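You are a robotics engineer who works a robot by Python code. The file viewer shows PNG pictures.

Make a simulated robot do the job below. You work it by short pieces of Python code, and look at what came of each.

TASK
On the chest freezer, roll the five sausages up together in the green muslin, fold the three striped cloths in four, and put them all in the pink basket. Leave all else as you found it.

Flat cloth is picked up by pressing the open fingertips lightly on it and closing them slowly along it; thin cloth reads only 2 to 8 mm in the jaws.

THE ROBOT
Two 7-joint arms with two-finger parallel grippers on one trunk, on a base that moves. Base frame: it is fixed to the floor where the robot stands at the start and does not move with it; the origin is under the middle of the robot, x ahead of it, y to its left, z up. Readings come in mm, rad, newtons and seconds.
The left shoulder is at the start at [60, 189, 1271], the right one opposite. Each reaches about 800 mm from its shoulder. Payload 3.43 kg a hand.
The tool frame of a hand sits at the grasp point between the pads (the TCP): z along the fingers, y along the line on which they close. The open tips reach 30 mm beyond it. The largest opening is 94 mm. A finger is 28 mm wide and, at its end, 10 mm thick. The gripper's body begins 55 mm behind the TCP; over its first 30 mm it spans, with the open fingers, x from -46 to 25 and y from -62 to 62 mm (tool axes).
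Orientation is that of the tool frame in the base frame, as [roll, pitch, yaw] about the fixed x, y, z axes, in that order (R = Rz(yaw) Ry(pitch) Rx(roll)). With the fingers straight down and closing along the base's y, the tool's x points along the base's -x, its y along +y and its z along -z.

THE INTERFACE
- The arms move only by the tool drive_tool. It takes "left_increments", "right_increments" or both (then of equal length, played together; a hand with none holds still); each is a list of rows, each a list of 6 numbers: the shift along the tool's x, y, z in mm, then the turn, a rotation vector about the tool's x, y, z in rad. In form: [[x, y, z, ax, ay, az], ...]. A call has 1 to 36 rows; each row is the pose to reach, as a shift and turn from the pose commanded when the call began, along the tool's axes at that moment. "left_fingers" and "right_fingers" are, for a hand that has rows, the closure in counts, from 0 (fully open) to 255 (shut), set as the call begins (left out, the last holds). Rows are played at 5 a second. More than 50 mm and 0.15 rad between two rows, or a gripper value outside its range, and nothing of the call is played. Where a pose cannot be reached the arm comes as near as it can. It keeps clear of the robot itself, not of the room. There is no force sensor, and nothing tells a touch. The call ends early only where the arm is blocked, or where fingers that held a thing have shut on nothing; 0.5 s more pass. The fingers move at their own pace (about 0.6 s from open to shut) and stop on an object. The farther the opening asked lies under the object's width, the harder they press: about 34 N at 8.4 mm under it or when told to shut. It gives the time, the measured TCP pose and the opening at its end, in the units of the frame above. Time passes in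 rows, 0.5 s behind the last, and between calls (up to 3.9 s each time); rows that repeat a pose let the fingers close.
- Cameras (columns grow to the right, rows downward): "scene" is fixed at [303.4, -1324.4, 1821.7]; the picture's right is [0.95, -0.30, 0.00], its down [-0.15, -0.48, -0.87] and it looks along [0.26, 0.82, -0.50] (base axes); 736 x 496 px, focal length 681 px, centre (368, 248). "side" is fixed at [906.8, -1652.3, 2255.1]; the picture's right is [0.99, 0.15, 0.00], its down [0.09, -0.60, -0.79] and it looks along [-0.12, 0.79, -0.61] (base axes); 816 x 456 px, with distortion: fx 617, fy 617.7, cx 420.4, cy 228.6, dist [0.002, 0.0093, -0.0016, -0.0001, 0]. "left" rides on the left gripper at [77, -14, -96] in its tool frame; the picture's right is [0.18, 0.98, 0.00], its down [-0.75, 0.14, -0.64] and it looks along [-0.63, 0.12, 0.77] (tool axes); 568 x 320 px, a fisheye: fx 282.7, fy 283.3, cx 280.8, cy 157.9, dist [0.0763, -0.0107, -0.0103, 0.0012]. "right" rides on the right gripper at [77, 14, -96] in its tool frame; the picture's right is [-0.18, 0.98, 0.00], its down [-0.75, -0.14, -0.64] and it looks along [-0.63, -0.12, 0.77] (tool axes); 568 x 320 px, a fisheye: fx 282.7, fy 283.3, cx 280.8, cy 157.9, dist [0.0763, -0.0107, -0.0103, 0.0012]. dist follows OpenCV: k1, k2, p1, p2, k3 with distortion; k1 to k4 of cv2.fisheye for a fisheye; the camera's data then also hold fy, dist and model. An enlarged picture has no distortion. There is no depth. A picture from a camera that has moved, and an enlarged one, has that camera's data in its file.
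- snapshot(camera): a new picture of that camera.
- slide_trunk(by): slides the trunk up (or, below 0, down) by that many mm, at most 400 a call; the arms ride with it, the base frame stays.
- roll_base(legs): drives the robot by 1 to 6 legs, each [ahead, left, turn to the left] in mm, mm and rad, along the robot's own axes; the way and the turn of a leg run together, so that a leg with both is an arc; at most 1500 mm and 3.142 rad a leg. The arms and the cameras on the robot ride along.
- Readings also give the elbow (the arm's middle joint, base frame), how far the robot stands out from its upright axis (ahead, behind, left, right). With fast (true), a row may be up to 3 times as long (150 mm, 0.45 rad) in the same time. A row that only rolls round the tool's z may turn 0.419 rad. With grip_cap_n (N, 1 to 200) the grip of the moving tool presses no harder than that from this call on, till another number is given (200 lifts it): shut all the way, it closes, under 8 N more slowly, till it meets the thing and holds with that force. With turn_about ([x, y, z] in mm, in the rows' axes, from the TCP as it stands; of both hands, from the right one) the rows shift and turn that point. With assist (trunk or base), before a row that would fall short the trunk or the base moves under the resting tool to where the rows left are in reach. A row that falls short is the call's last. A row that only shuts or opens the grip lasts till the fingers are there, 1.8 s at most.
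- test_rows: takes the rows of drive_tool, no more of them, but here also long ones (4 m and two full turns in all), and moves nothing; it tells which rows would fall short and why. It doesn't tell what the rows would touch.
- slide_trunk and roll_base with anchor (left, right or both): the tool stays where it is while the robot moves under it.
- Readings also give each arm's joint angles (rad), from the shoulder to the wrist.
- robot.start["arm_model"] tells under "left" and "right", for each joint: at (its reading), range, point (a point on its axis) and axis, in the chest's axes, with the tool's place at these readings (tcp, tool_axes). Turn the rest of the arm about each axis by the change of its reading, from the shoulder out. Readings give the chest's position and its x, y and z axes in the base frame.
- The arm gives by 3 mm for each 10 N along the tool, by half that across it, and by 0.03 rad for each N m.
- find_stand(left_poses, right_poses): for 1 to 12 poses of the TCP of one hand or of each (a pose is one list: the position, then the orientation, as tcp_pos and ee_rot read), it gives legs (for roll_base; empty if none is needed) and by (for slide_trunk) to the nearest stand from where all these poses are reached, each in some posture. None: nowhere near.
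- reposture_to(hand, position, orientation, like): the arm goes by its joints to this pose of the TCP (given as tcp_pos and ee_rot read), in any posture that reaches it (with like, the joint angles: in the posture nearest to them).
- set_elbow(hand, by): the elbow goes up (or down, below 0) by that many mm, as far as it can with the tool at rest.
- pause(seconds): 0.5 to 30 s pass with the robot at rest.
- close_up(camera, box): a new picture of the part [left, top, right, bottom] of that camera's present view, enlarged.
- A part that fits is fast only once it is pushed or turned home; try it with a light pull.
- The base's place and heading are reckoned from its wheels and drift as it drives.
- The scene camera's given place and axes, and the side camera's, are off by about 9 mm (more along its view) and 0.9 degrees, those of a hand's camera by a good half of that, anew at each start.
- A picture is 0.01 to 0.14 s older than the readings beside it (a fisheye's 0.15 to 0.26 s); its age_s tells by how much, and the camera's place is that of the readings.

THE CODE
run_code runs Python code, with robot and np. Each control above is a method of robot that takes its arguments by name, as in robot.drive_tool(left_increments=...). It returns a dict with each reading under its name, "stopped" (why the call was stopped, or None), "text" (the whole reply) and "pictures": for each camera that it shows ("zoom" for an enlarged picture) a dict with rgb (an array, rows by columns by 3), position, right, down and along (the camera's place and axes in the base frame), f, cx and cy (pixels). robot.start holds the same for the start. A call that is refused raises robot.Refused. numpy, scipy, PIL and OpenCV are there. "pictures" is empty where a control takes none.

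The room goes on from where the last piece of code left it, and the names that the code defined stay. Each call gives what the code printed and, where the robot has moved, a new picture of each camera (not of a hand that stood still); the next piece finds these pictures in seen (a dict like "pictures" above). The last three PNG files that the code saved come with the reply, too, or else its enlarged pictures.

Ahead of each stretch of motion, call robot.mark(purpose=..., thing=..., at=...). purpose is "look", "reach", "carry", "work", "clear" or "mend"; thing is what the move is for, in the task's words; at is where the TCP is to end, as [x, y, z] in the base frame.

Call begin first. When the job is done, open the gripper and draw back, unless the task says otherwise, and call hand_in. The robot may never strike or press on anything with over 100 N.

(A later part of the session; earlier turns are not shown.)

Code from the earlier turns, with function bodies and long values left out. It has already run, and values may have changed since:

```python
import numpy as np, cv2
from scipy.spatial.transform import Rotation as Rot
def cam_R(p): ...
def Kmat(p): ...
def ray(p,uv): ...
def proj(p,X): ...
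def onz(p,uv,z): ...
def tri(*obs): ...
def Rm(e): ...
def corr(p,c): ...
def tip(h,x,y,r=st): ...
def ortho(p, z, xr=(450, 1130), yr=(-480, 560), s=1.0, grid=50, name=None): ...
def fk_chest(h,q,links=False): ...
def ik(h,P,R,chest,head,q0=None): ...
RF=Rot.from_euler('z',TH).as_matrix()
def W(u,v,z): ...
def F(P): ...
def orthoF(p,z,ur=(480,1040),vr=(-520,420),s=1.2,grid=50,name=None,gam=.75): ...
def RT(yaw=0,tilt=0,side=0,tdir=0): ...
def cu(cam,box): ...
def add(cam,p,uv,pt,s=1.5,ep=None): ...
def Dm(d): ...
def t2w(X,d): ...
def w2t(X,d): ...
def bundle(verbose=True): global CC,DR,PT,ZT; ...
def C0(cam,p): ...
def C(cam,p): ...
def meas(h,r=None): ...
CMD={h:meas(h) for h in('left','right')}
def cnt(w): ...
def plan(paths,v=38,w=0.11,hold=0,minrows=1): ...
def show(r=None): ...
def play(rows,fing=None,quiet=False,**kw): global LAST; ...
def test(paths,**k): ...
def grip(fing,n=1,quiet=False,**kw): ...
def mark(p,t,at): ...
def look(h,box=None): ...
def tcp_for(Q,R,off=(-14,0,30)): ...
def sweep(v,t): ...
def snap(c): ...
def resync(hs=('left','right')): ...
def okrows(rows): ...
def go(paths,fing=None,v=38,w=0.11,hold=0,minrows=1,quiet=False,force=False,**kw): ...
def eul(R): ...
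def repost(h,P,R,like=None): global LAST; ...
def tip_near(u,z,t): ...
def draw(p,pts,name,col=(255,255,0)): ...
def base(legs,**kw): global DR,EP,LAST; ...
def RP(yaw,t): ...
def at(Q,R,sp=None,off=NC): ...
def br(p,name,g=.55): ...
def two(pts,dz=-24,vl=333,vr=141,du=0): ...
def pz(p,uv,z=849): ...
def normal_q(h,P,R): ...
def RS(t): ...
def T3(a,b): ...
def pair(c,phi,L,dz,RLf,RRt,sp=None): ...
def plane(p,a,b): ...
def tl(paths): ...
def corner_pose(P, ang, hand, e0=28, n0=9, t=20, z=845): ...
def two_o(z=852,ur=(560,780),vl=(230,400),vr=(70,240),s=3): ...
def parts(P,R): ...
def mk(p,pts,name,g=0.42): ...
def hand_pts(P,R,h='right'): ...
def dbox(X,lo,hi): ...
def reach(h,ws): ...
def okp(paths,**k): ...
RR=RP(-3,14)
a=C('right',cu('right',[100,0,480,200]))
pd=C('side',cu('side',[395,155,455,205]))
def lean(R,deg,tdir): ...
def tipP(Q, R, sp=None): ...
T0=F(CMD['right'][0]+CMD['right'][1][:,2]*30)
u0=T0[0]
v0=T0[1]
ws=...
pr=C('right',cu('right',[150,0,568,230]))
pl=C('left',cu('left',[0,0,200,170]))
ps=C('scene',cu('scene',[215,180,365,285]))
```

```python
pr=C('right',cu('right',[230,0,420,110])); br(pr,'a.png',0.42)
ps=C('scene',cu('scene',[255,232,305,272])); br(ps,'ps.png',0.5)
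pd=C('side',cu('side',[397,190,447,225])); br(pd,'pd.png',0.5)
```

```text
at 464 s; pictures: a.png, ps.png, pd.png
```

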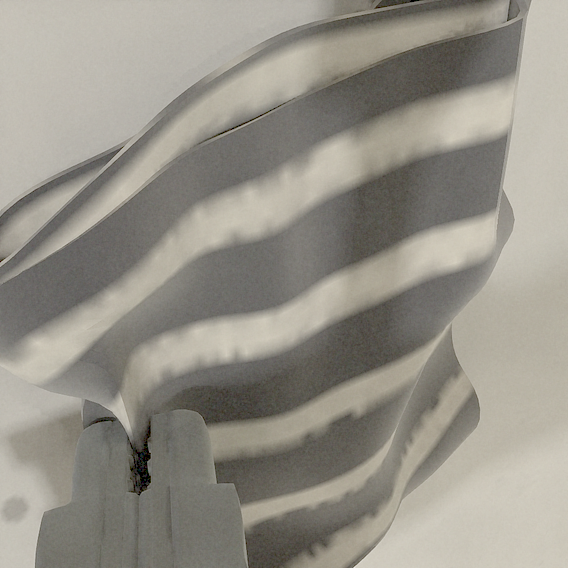

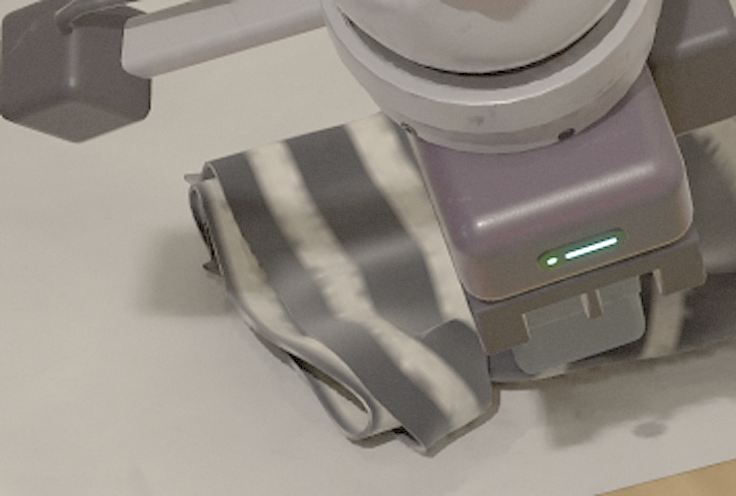

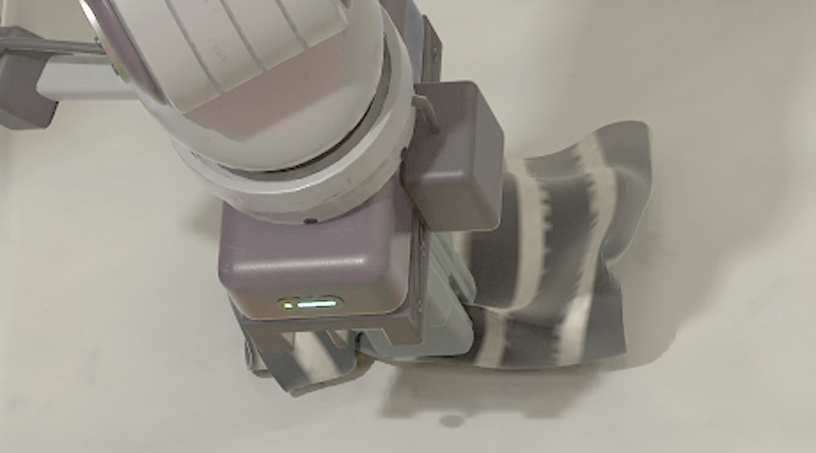

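```python
Rl=CMD['right'][1]
ws=[tipP((643,124,872),Rl,12),tipP((643,105,867),Rl,12)]
mark('work','black striped cloth: second fold',ws[-1][0])
go({'right':ws})
pr=C('right',cu('right',[150,0,568,230])); br(pr,'a.png',0.42)
pl=C('left',cu('left',[0,0,160,130])); br(pl,'pl.png',0.45)
ps=C('scene',cu('scene',[255,232,315,280])); br(ps,'ps.png',0.5)
```

```text
left F [ 594.2  464.5 1019.9] cmd-err [-0.8 -0.5 -0.1] rot [-0.008, -0.0, -0.0] w 30.4 q [0.63, 0.11, 1.2, 1.36, 0.34, 0.34, -0.93]
right F [635.7  90.6 892.7] cmd-err [-0.  -0.2  0.3] rot [0.002, -0.002, -0.001] w 2.9 q [-0.32, 0.5, 1.62, 0.69, 1.81, 0.4, -1.31]
t 465.6 stopped None chest z 1286.1
at 466 s; pictures: scene, right, side, a.png, pl.png, ps.png
```

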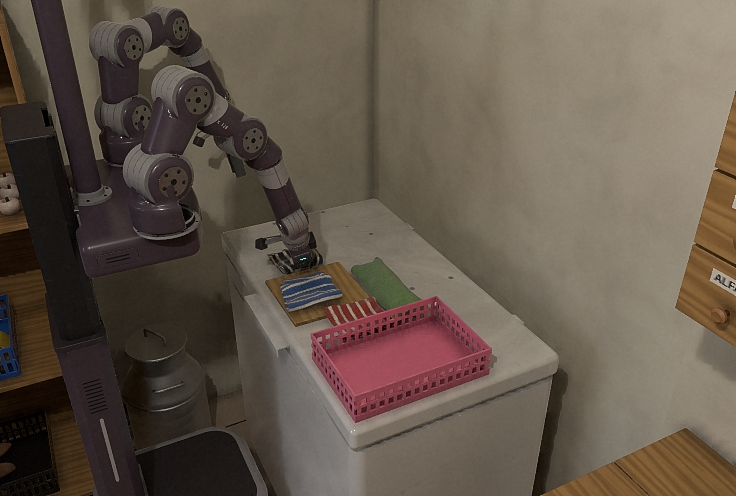

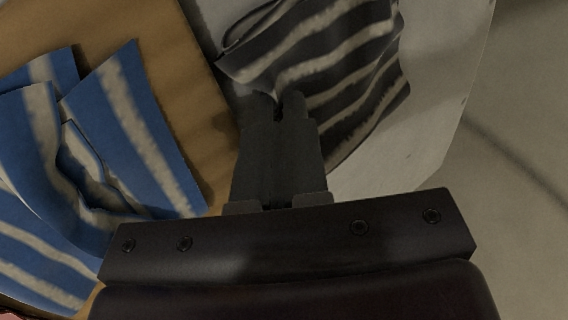

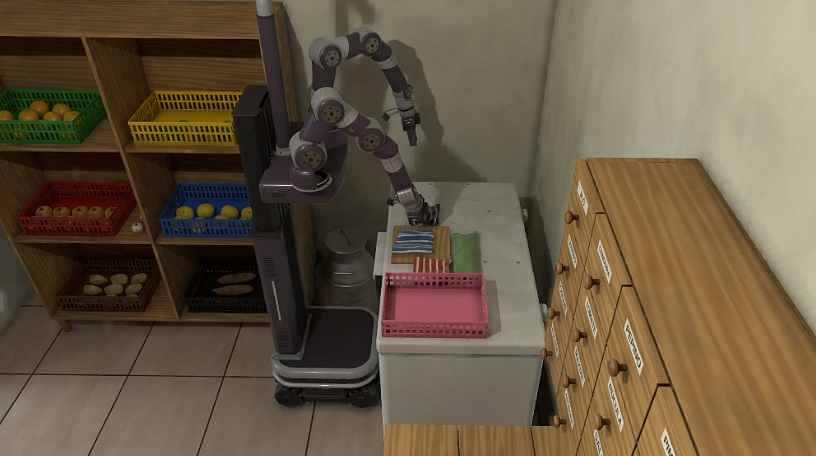

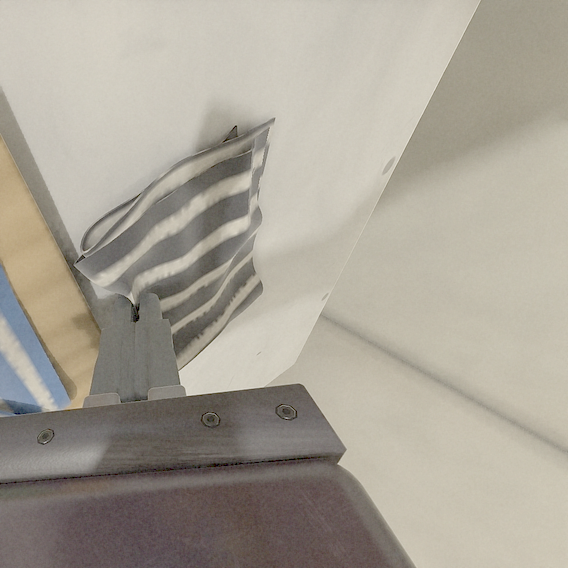

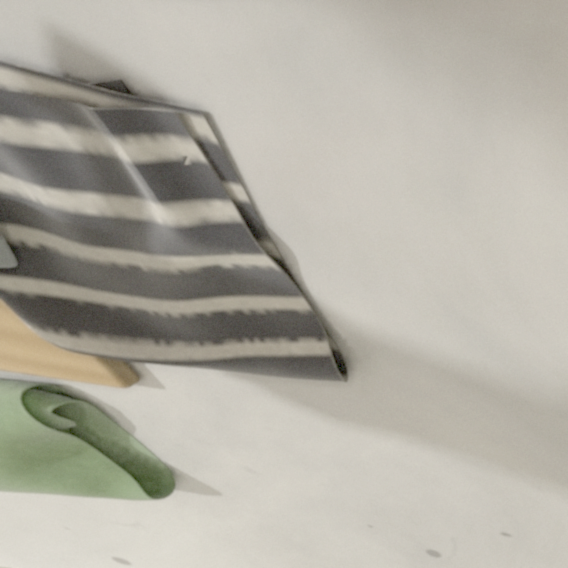

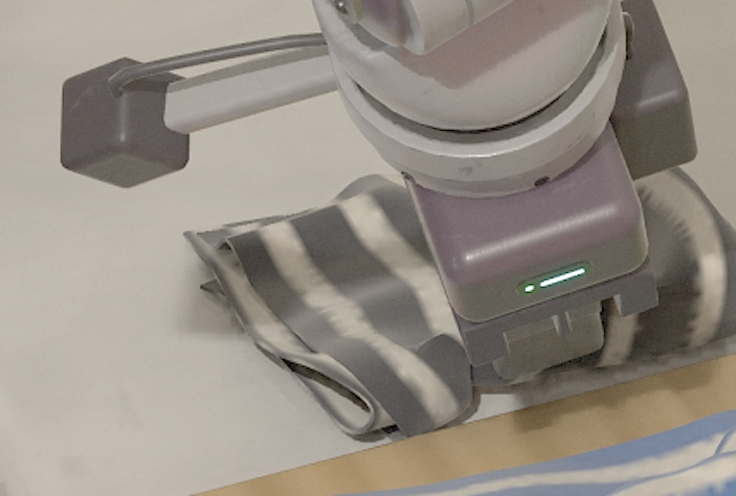

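```python
ws=[tipP((643,101,872),Rl,5),tipP((640,90,895),Rl,14),tipP((632,70,950),lean(RR,15,90),28)]
print(okp({'right':ws}))
mark('clear','black striped cloth',ws[-1][0])
go({'right':ws},fing={'right':24})
pr=snap('right')
pl=C('left',cu('left',[0,0,160,130])); br(pl,'pl.png',0.45)
ps=C('scene',cu('scene',[250,225,340,290])); br(ps,'ps.png',0.5)
pd=C('side',cu('side',[390,190,455,235])); br(pd,'pd.png',0.5)
```

```text
True
left F [ 594.6  464.5 1019.9] cmd-err [-0.4 -0.5 -0.1] rot [-0.008, -0.0, -0.0] w 30.4 q [0.63, 0.12, 1.2, 1.36, 0.33, 0.34, -0.93]
right F [624.8  62.8 978.2] cmd-err [ 0.1 -0.  -0. ] rot [0.005, 0.002, -0.001] w 24.0 q [-0.39, 0.19, 1.33, 1.3, 1.55, 0.13, -1.05]
t 467.5 stopped None chest z 1286.1
at 467 s; pictures: scene, right, side, pl.png, ps.png, pd.png
```

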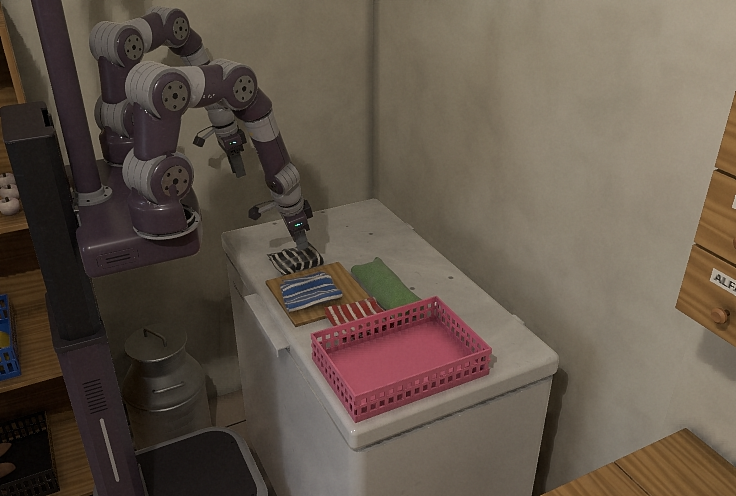

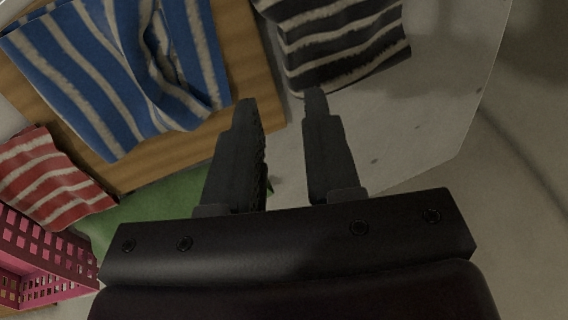

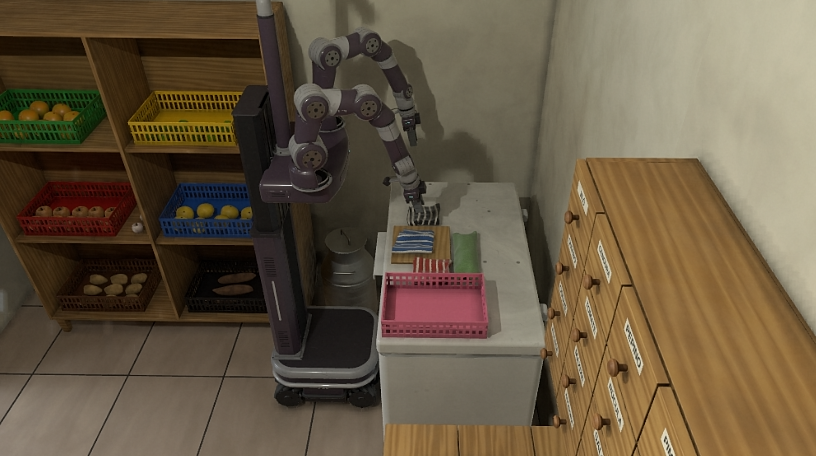

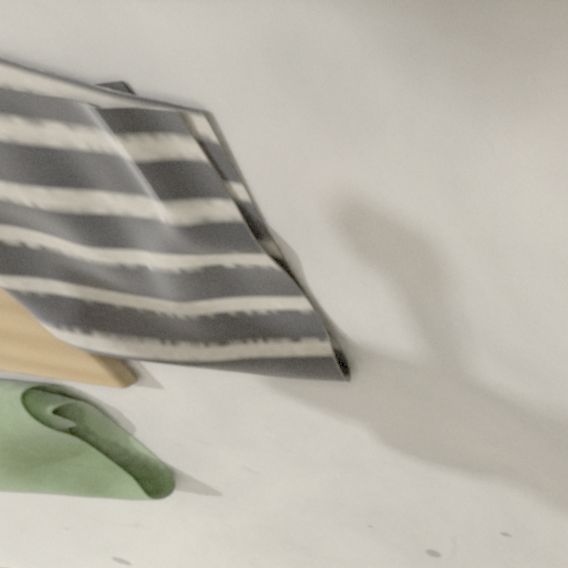

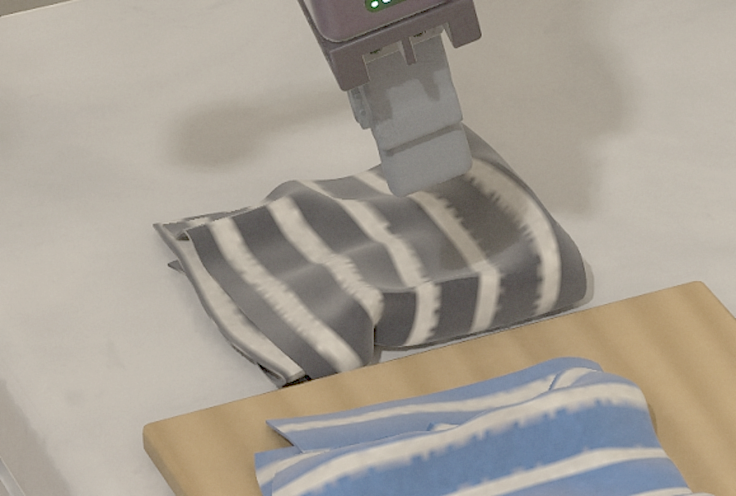

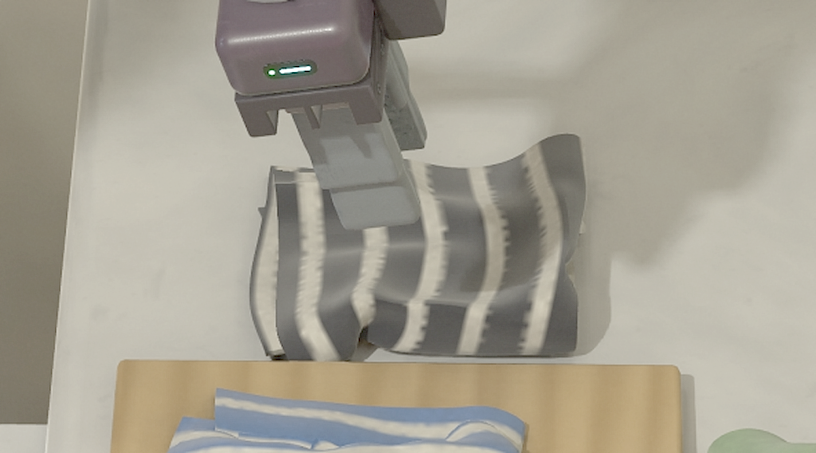

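```python
print('near top corner',T3((ps,(155,224)),(pd,(272,168))))
print('near bottom corner',T3((ps,(168,264)),(pd,(258,209))))
print('far end corner',T3((ps,(468,127)),(pd,(580,137))))
print('far spine',T3((ps,(585,298)),(pd,(577,352))))
print('pinch spot',T3((ps,(378,325)),(pd,(365,327))))
print('top corner',T3((ps,(186,229)),(pd,(277,182))))
pr=snap('right')
orthoF(pr,860,ur=(540,780),vr=(-260,260),s=2,grid=20,name='o1.png',gam=0.6)
sb=C('scene',cu('scene',[265,240,440,350])); br(sb,'sb.png',0.6)
db=C('side',cu('side',[380,200,495,290])); br(db,'db.png',0.6)
```

```text
near top corner (array([585.1, 217.1, 848.7]), [0.3, 0.3])
near bottom corner (array([580.5, 191. , 847.6]), [0.1, 0.1])
far end corner (array([705.4, 214.3, 862.7]), [3.0, 3.0])
far spine (array([702.8,  98.3, 850. ]), [0.3, 0.3])
pinch spot (array([623.6,  94.4, 863.7]), [0.1, 0.1])
top corner (array([588. , 190.5, 860.6]), [0.1, 0.1])
at 467 s; pictures: o1.png, sb.png, db.png
```

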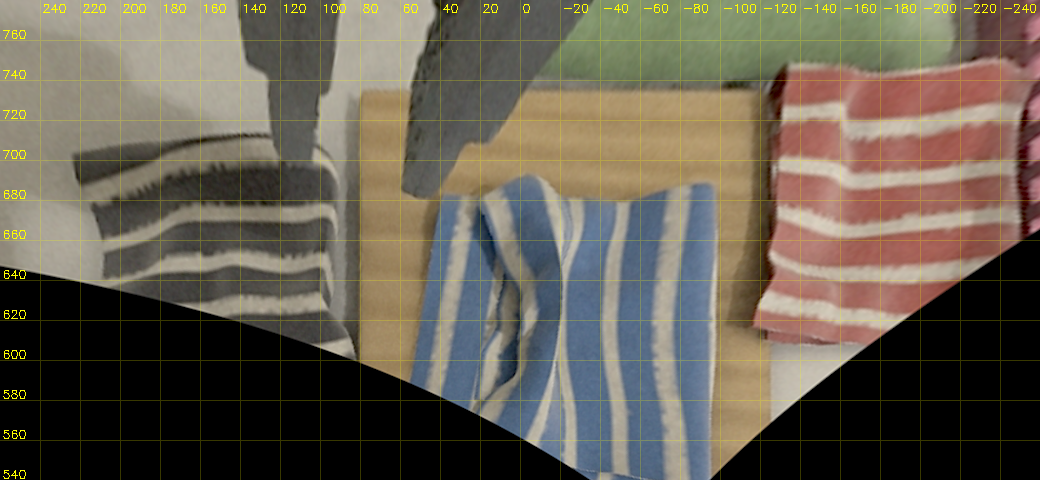

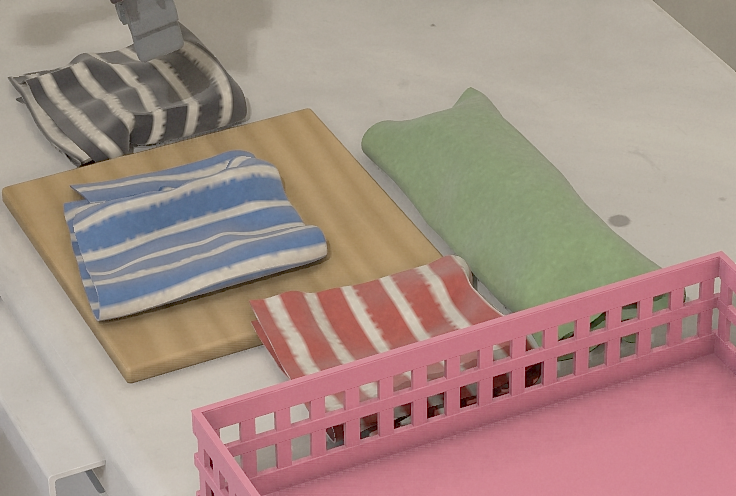

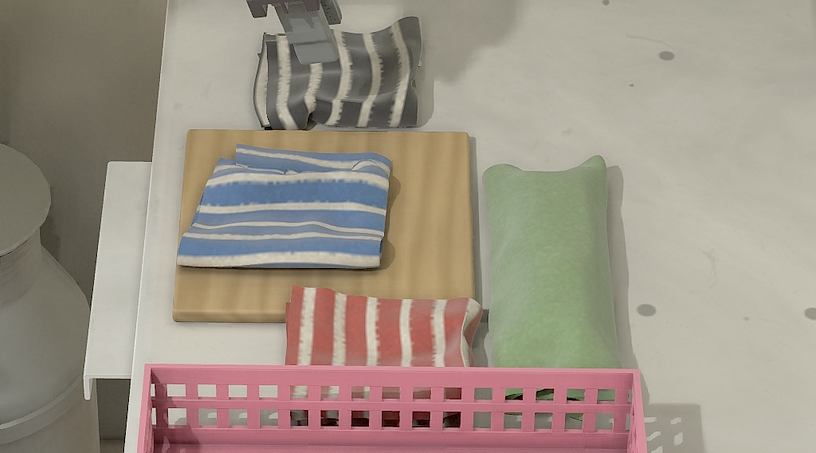

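```python
Rb=lean(RT(0),4,90)   # fingers point slightly to +v: outer (-v) finger lower
def Rz_(R,deg): return RF@Rot.from_euler('z',np.radians(deg)).as_matrix()@RF.T@R
app=[tipP((622,-20,935),lean(RT(0,5),8,90)),tipP((618,-76,885),Rb),tipP((618,-76,858),Rb)]
print(okp({'right':app}))
for tl_ in (0,6,10):
    Rc=lean(RT(-90),tl_,0)
    ws=app+[tipP((618,-70,1000),RT(0)),tipP((630,-200,1050),RT(-45)),tipP((650,-330,1050),RT(-90)),tipP((650,-330,975),RT(-90)),tipP((700,-330,965),RT(-90)),tipP((760,-330,910),lean(RT(-90),tl_/2,0)),tipP((800,-330,872),Rc),tipP((800,-330,950),Rc)]
    print(tl_,reach('right',ws)); tl({'right':ws})
```

```text
True
0 True
every row is in reach
6 True
every row is in reach
10 True
every row is in reach
at 467 s; pictures: scene, side
```

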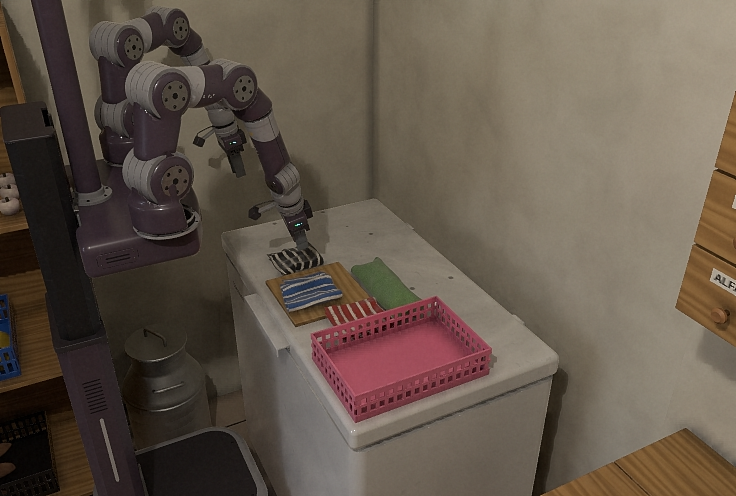

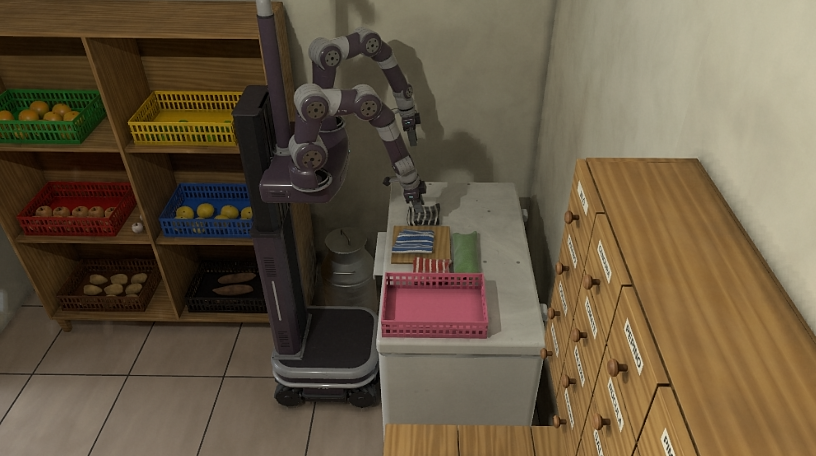

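```python
mark('reach','blue striped cloth (folded)',(618,-78,888))
go({'right':[tipP((622,-20,935),lean(RT(0,5),8,90)),tipP((618,-76,886),Rb,24)]},fing={'right':36})
pr=snap('right')
orthoF(pr,864,ur=(530,720),vr=(-150,70),s=4,grid=20,name='o1.png',gam=0.7)
ps=C('scene',cu('scene',[270,260,360,325])); br(ps,'ps.png',0.6)
pd=C('side',cu('side',[385,222,455,267])); br(pd,'pd.png',0.6)
```

```text
left F [ 594.2  464.1 1020.3] cmd-err [-0.8 -0.9  0.3] rot [-0.008, -0.0, -0.0] w 30.4 q [0.63, 0.11, 1.21, 1.37, 0.34, 0.34, -0.93]
right F [618.1 -78.7 915.8] cmd-err [ 0.1 -0.6 -0.1] rot [0.002, 0.002, -0.004] w 35.8 q [-0.04, 0.83, 0.55, 1.71, 0.96, 0.09, -0.92]
t 469.3 stopped None chest z 1286.1
at 469 s; pictures: scene, right, side, o1.png, ps.png, pd.png
```

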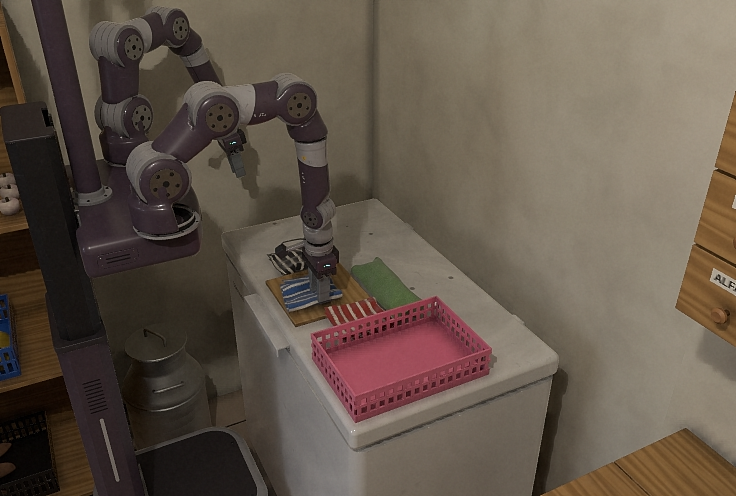

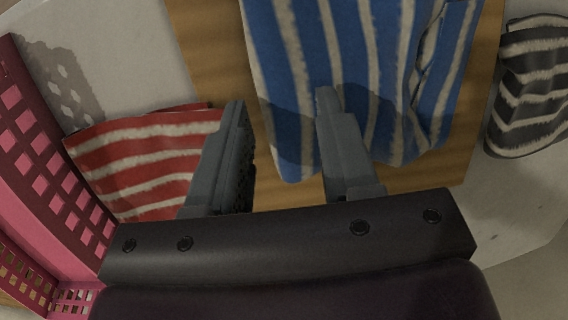

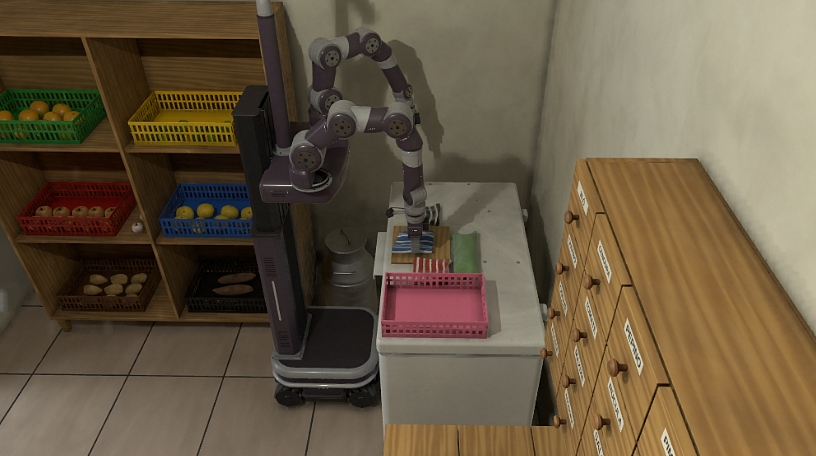

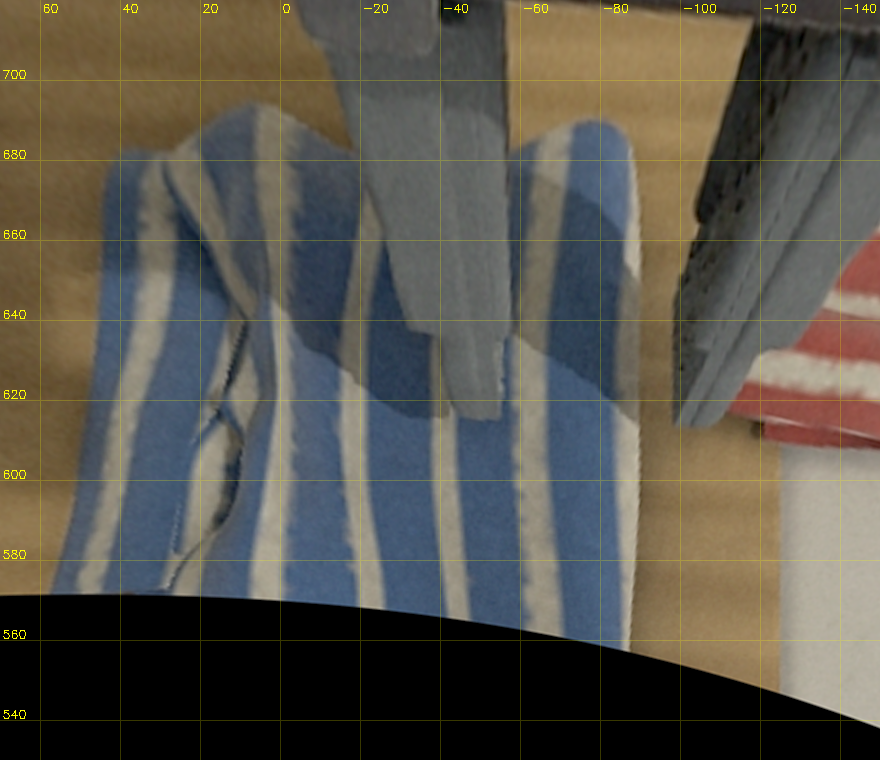

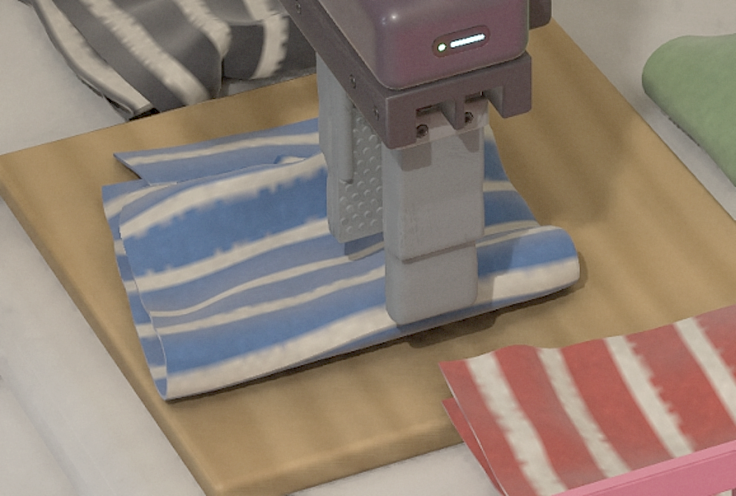

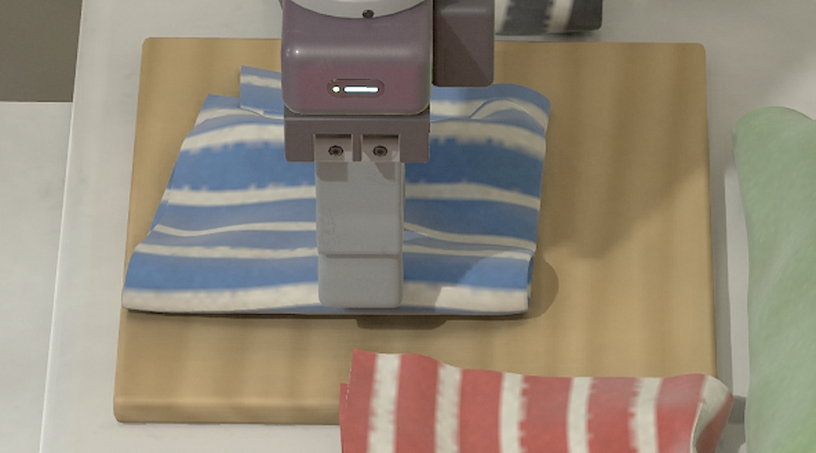

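```python
mark('reach','blue striped cloth (folded)',(612,-77,888))
go({'right':[tipP((612,-75,870),Rb,14),tipP((612,-75,857.8),Rb,7)]})
a0=C('right',cu('right',[170,10,400,190])); br(a0,'a0.png',0.6)
go({'right':[tipP((612,-75,857.8),Rb)]},fing={'right':0},grip_cap_n=22,hold=4)
a=C('right',cu('right',[170,10,400,190])); br(a,'a.png',0.6)
ps=C('scene',cu('scene',[270,260,360,325])); br(ps,'ps.png',0.6)
```

```text
left F [ 593.3  464.6 1020.4] cmd-err [-1.7 -0.4  0.4] rot [-0.008, -0.001, 0.002] w 30.4 q [0.63, 0.12, 1.2, 1.36, 0.34, 0.34, -0.93]
right F [611.5 -77.6 892.9] cmd-err [-0.5 -0.5  5.2] rot [-0.0, 0.0, -0.004] w 35.8 q [-0.04, 0.82, 0.72, 1.56, 1.02, 0.08, -0.97]
t 470.4 stopped None chest z 1286.2
left F [ 594.4  464.7 1020. ] cmd-err [-0.6 -0.3 -0. ] rot [-0.008, -0.001, -0.0] w 30.4 q [0.63, 0.12, 1.2, 1.36, 0.33, 0.34, -0.93]
right F [612.4 -77.2 893.5] cmd-err [ 0.4 -0.1  5.8] rot [0.005, -0.002, -0.004] w 10.9 q [-0.04, 0.81, 0.72, 1.56, 1.02, 0.09, -0.97]
t 472.8 stopped None chest z 1285.9
at 473 s; pictures: scene, right, side, a0.png, a.png, ps.png
```

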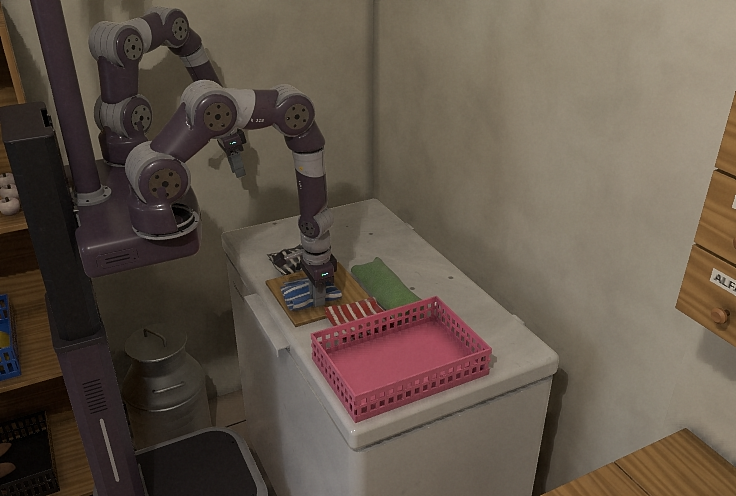

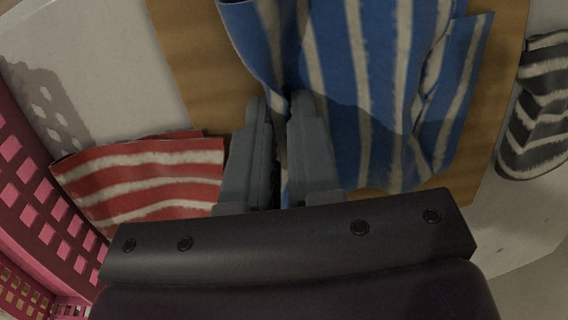

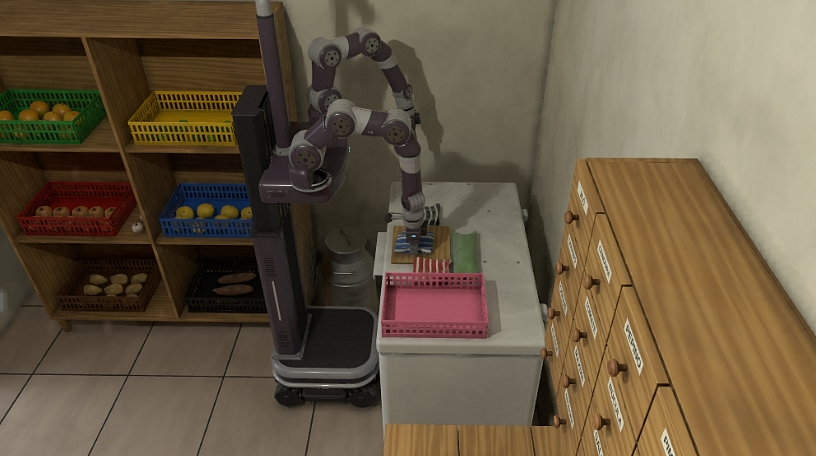

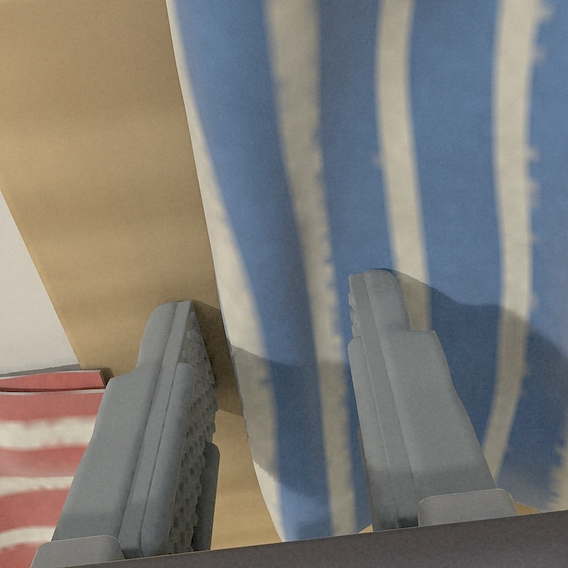

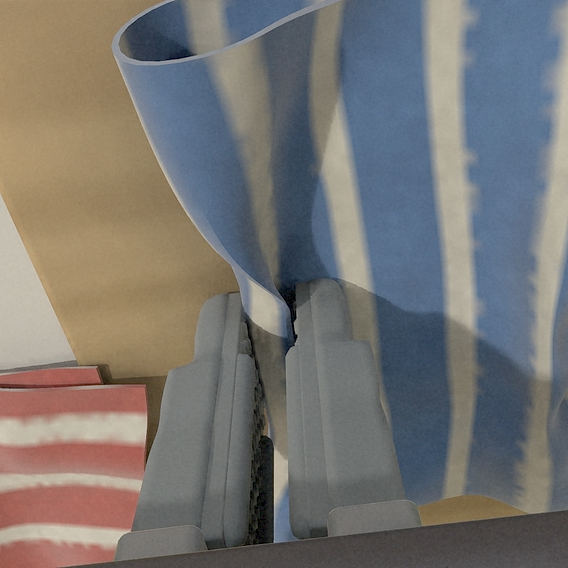

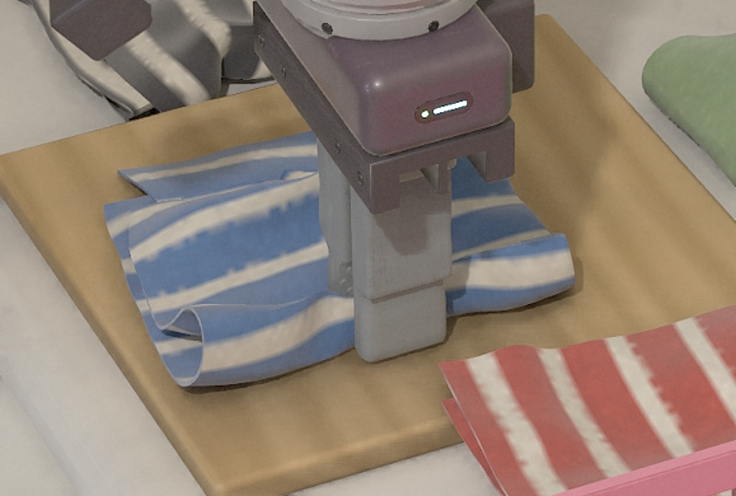

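```python
mark('carry','blue striped cloth (folded)',(612,-72,930))
go({'right':[tipP((612,-75,862.5),Rb,3)]},fing={'right':0},grip_cap_n=32,hold=1)
go({'right':[tipP((612,-68,900),Rb,14)]})
a=C('right',cu('right',[150,0,420,190])); br(a,'a.png',0.6)
ps=C('scene',cu('scene',[265,250,365,325])); br(ps,'ps.png',0.6)
pd=C('side',cu('side',[385,215,455,267])); br(pd,'pd.png',0.6)
```

```text
left F [ 594.7  464.3 1020. ] cmd-err [-0.3 -0.7 -0. ] rot [-0.008, -0.0, -0.0] w 30.4 q [0.63, 0.12, 1.2, 1.36, 0.33, 0.34, -0.93]
right F [612.2 -77.4 894.2] cmd-err [ 0.2 -0.3  1.8] rot [-0.0, 0.002, -0.001] w 8.3 q [-0.04, 0.82, 0.7, 1.57, 1.01, 0.08, -0.96]
t 473.7 stopped None chest z 1285.8
left F [ 594.8  464.4 1020. ] cmd-err [-0.2 -0.6 -0. ] rot [-0.008, -0.0, -0.0] w 30.4 q [0.63, 0.11, 1.2, 1.36, 0.33, 0.34, -0.93]
right F [611.5 -70.4 930. ] cmd-err [-0.5 -0.3  0.1] rot [-0.001, 0.002, 0.001] w 3.5 q [-0.07, 0.78, 0.55, 1.76, 0.95, 0.08, -0.89]
t 475.0 stopped None chest z 1285.9
at 475 s; pictures: scene, right, side, a.png, ps.png, pd.png
```

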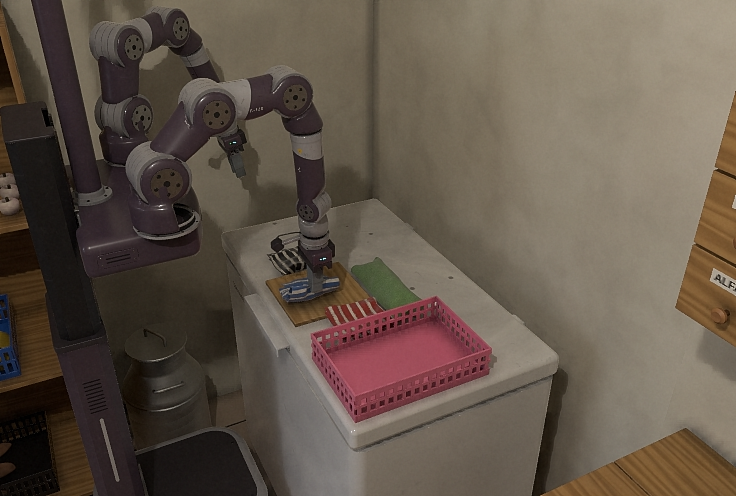

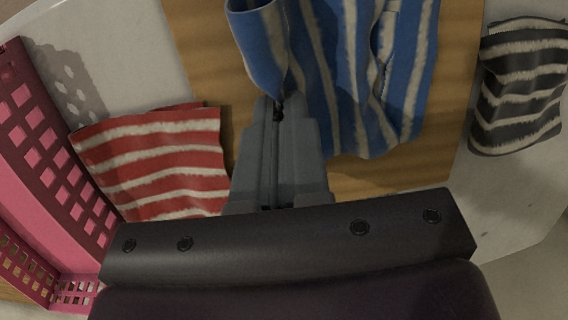

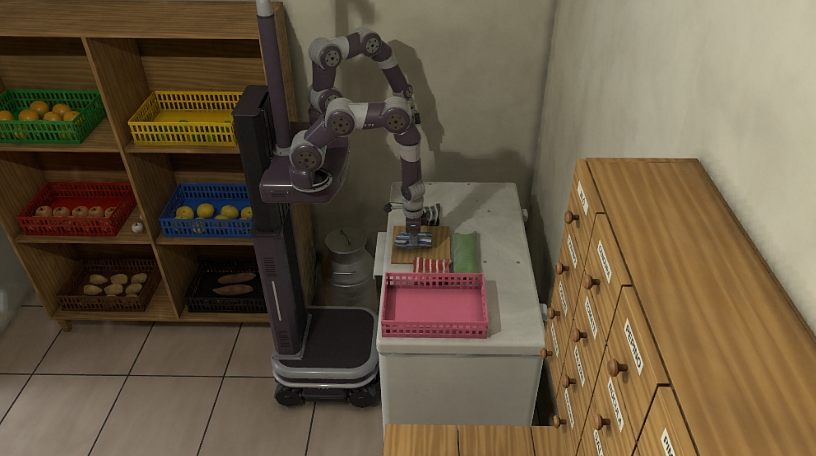

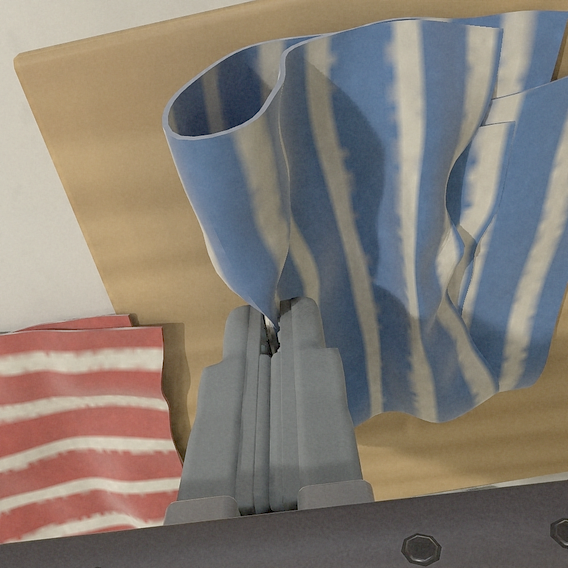

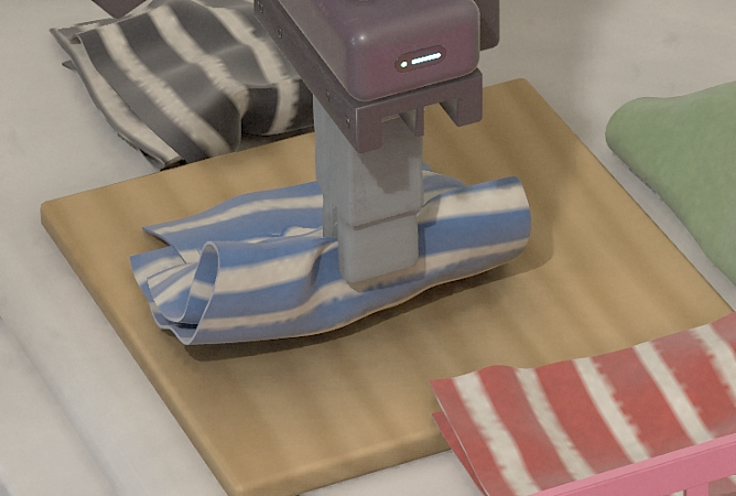

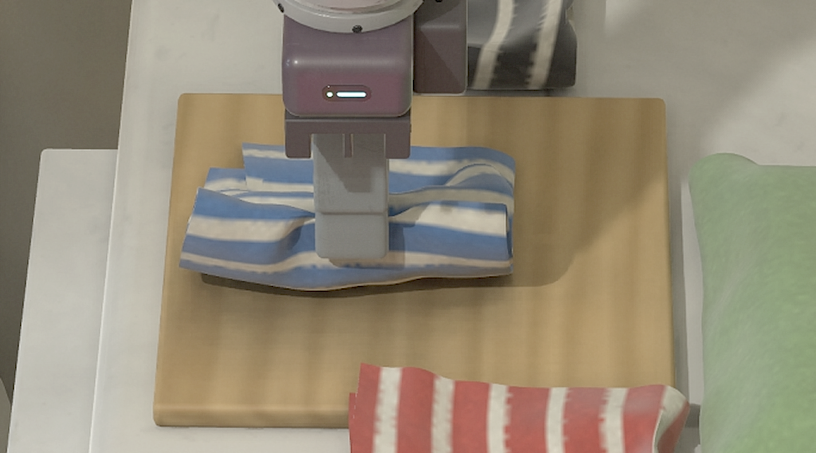

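```python
ws=[tipP((612,-55,950),lean(RT(0),2,90),20),tipP((614,-60,1010),RT(0),24),tipP((620,-100,1045),RT(-15),26)]
print(okp({'right':ws}))
mark('carry','blue striped cloth (folded)',(650,-330,1075))
go({'right':ws})
a=C('right',cu('right',[150,0,420,190])); br(a,'a.png',0.6)
ps=C('scene',cu('scene',[265,215,385,305])); br(ps,'ps.png',0.6)
pd=C('side',cu('side',[380,185,460,245])); br(pd,'pd.png',0.6)
```

```text
True
left F [ 594.9  464.3 1019.8] cmd-err [-0.1 -0.7 -0.2] rot [-0.008, -0.0, -0.0] w 30.4 q [0.63, 0.12, 1.2, 1.36, 0.33, 0.34, -0.93]
right F [ 619.6 -100.5 1074.9] cmd-err [-0.4 -0.5 -0.1] rot [0.003, -0.001, 0.0] w 3.5 q [-0.02, 0.72, -0.2, 2.31, 0.01, 0.31, 0.26]
t 477.3 stopped None chest z 1285.9
at 478 s; pictures: scene, right, side, a.png, ps.png, pd.png
```

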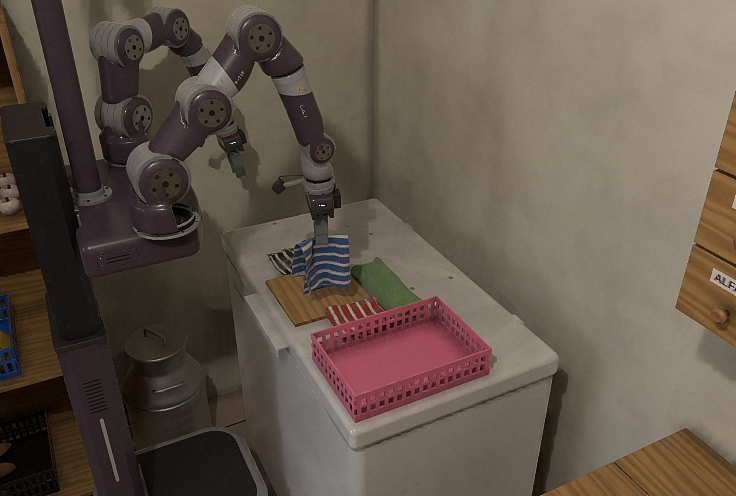

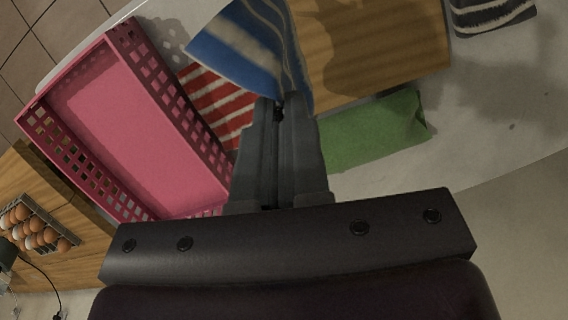

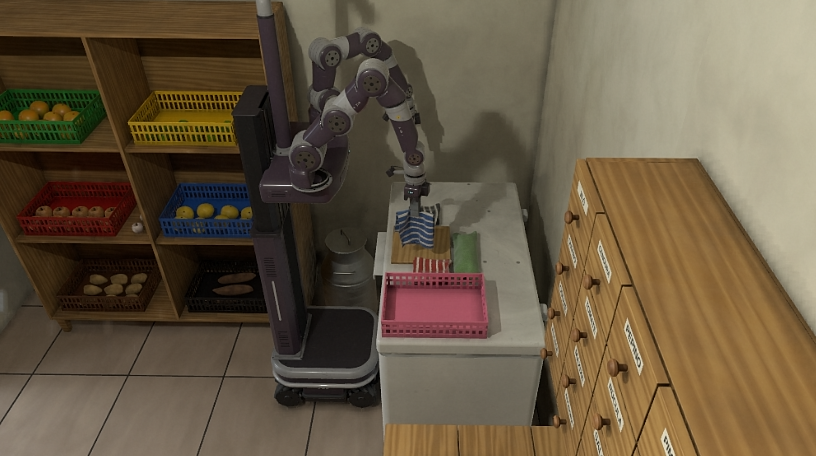

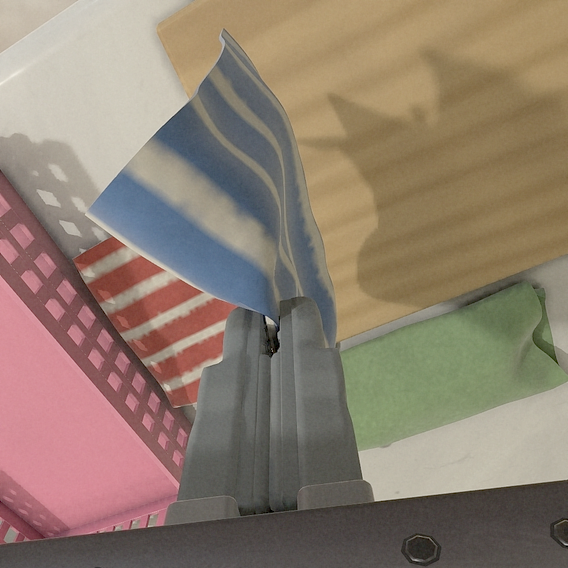

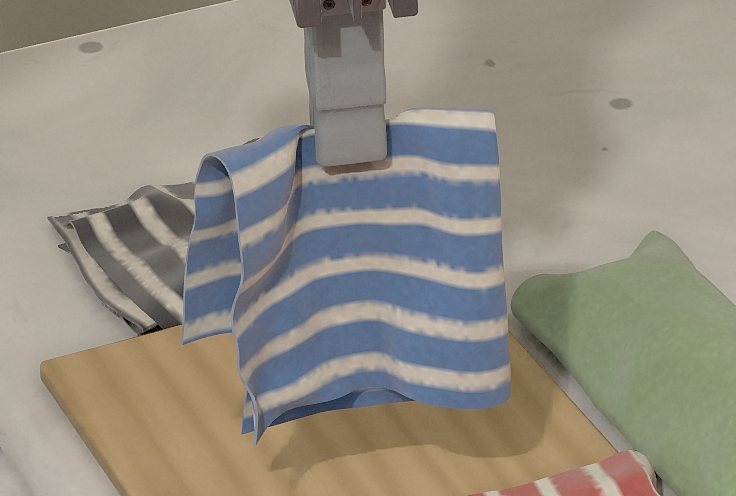

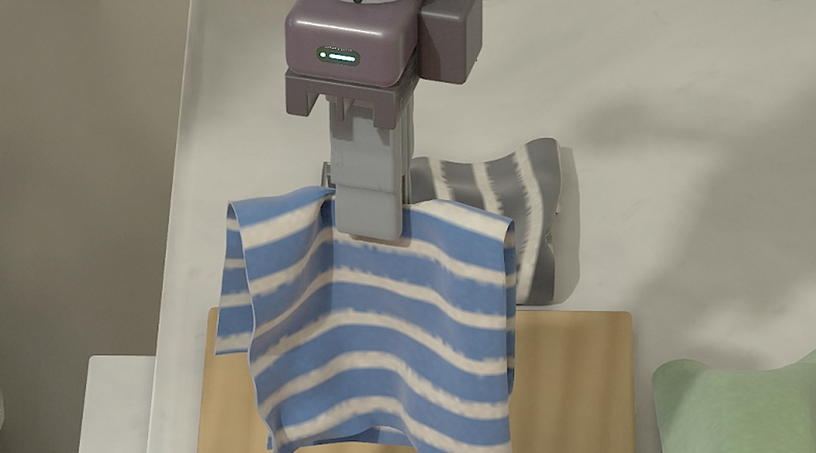

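```python
pd=C('side',cu('side',[378,200,468,256])); br(pd,'pd.png',0.6)
pl=C('left',cu('left',[0,0,100,130])); br(pl,'pl.png',0.6)
ps=C('scene',cu('scene',[280,228,375,300])); br(ps,'ps.png',0.6)
```

```text
at 479 s; pictures: pd.png, pl.png, ps.png
```

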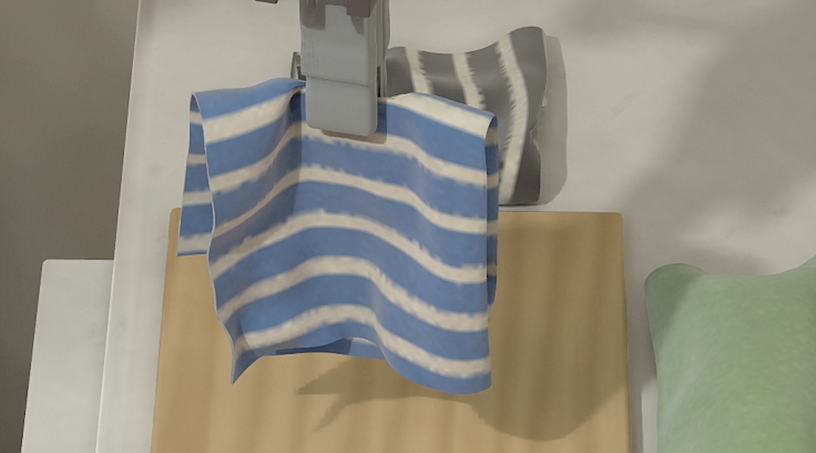

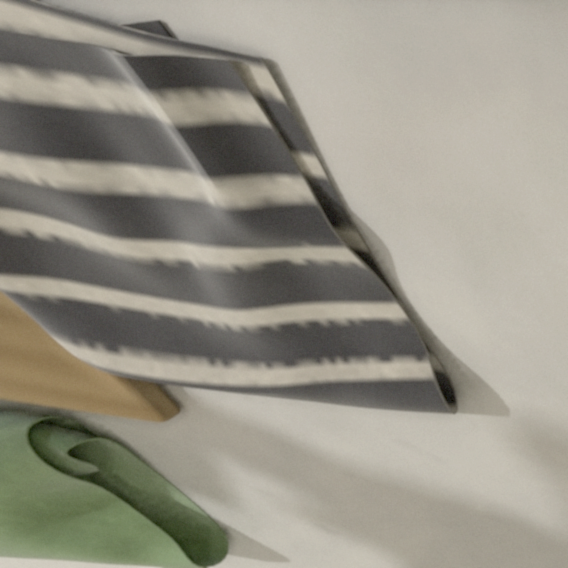

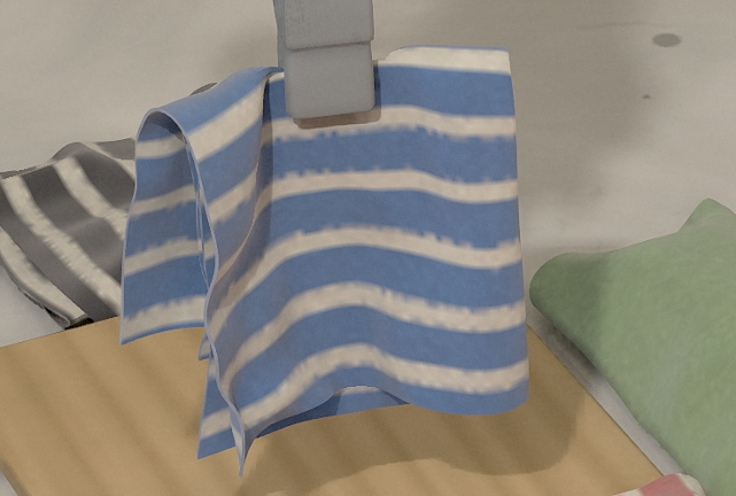

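```python
for n,a_,b_ in [('top-half outer corner',(120,344),(177,255)),('bottom-half outer corner',(240,477),(232,383)),('bottom far corner',(520,405),(488,388)),('spine far',(510,50),(493,115)),('spine near',(152,110),(193,94)),('bottom mid hem',(355,387),(345,339))]:
    print(n,T3((ps,a_),(pd,b_)))
print(F(CMD['right'][0]))
```

```text
top-half outer corner (array([545.6, -84.6, 958.4]), [0.2, 0.2])
bottom-half outer corner (array([ 569.9, -126.7,  922.8]), [0.5, 0.5])
bottom far corner (array([ 677.8, -118.5,  914.4]), [0.6, 0.6])
spine far (array([ 678.3, -113.8, 1053.6]), [0.9, 0.9])
spine near (array([ 555.6, -102.9, 1056.2]), [0.0, 0.0])
bottom mid hem (array([ 617.3, -115.9,  938.4]), [0.5, 0.5])
[ 620. -100. 1075.]
at 479 s; pictures: none, as the robot has not moved
```

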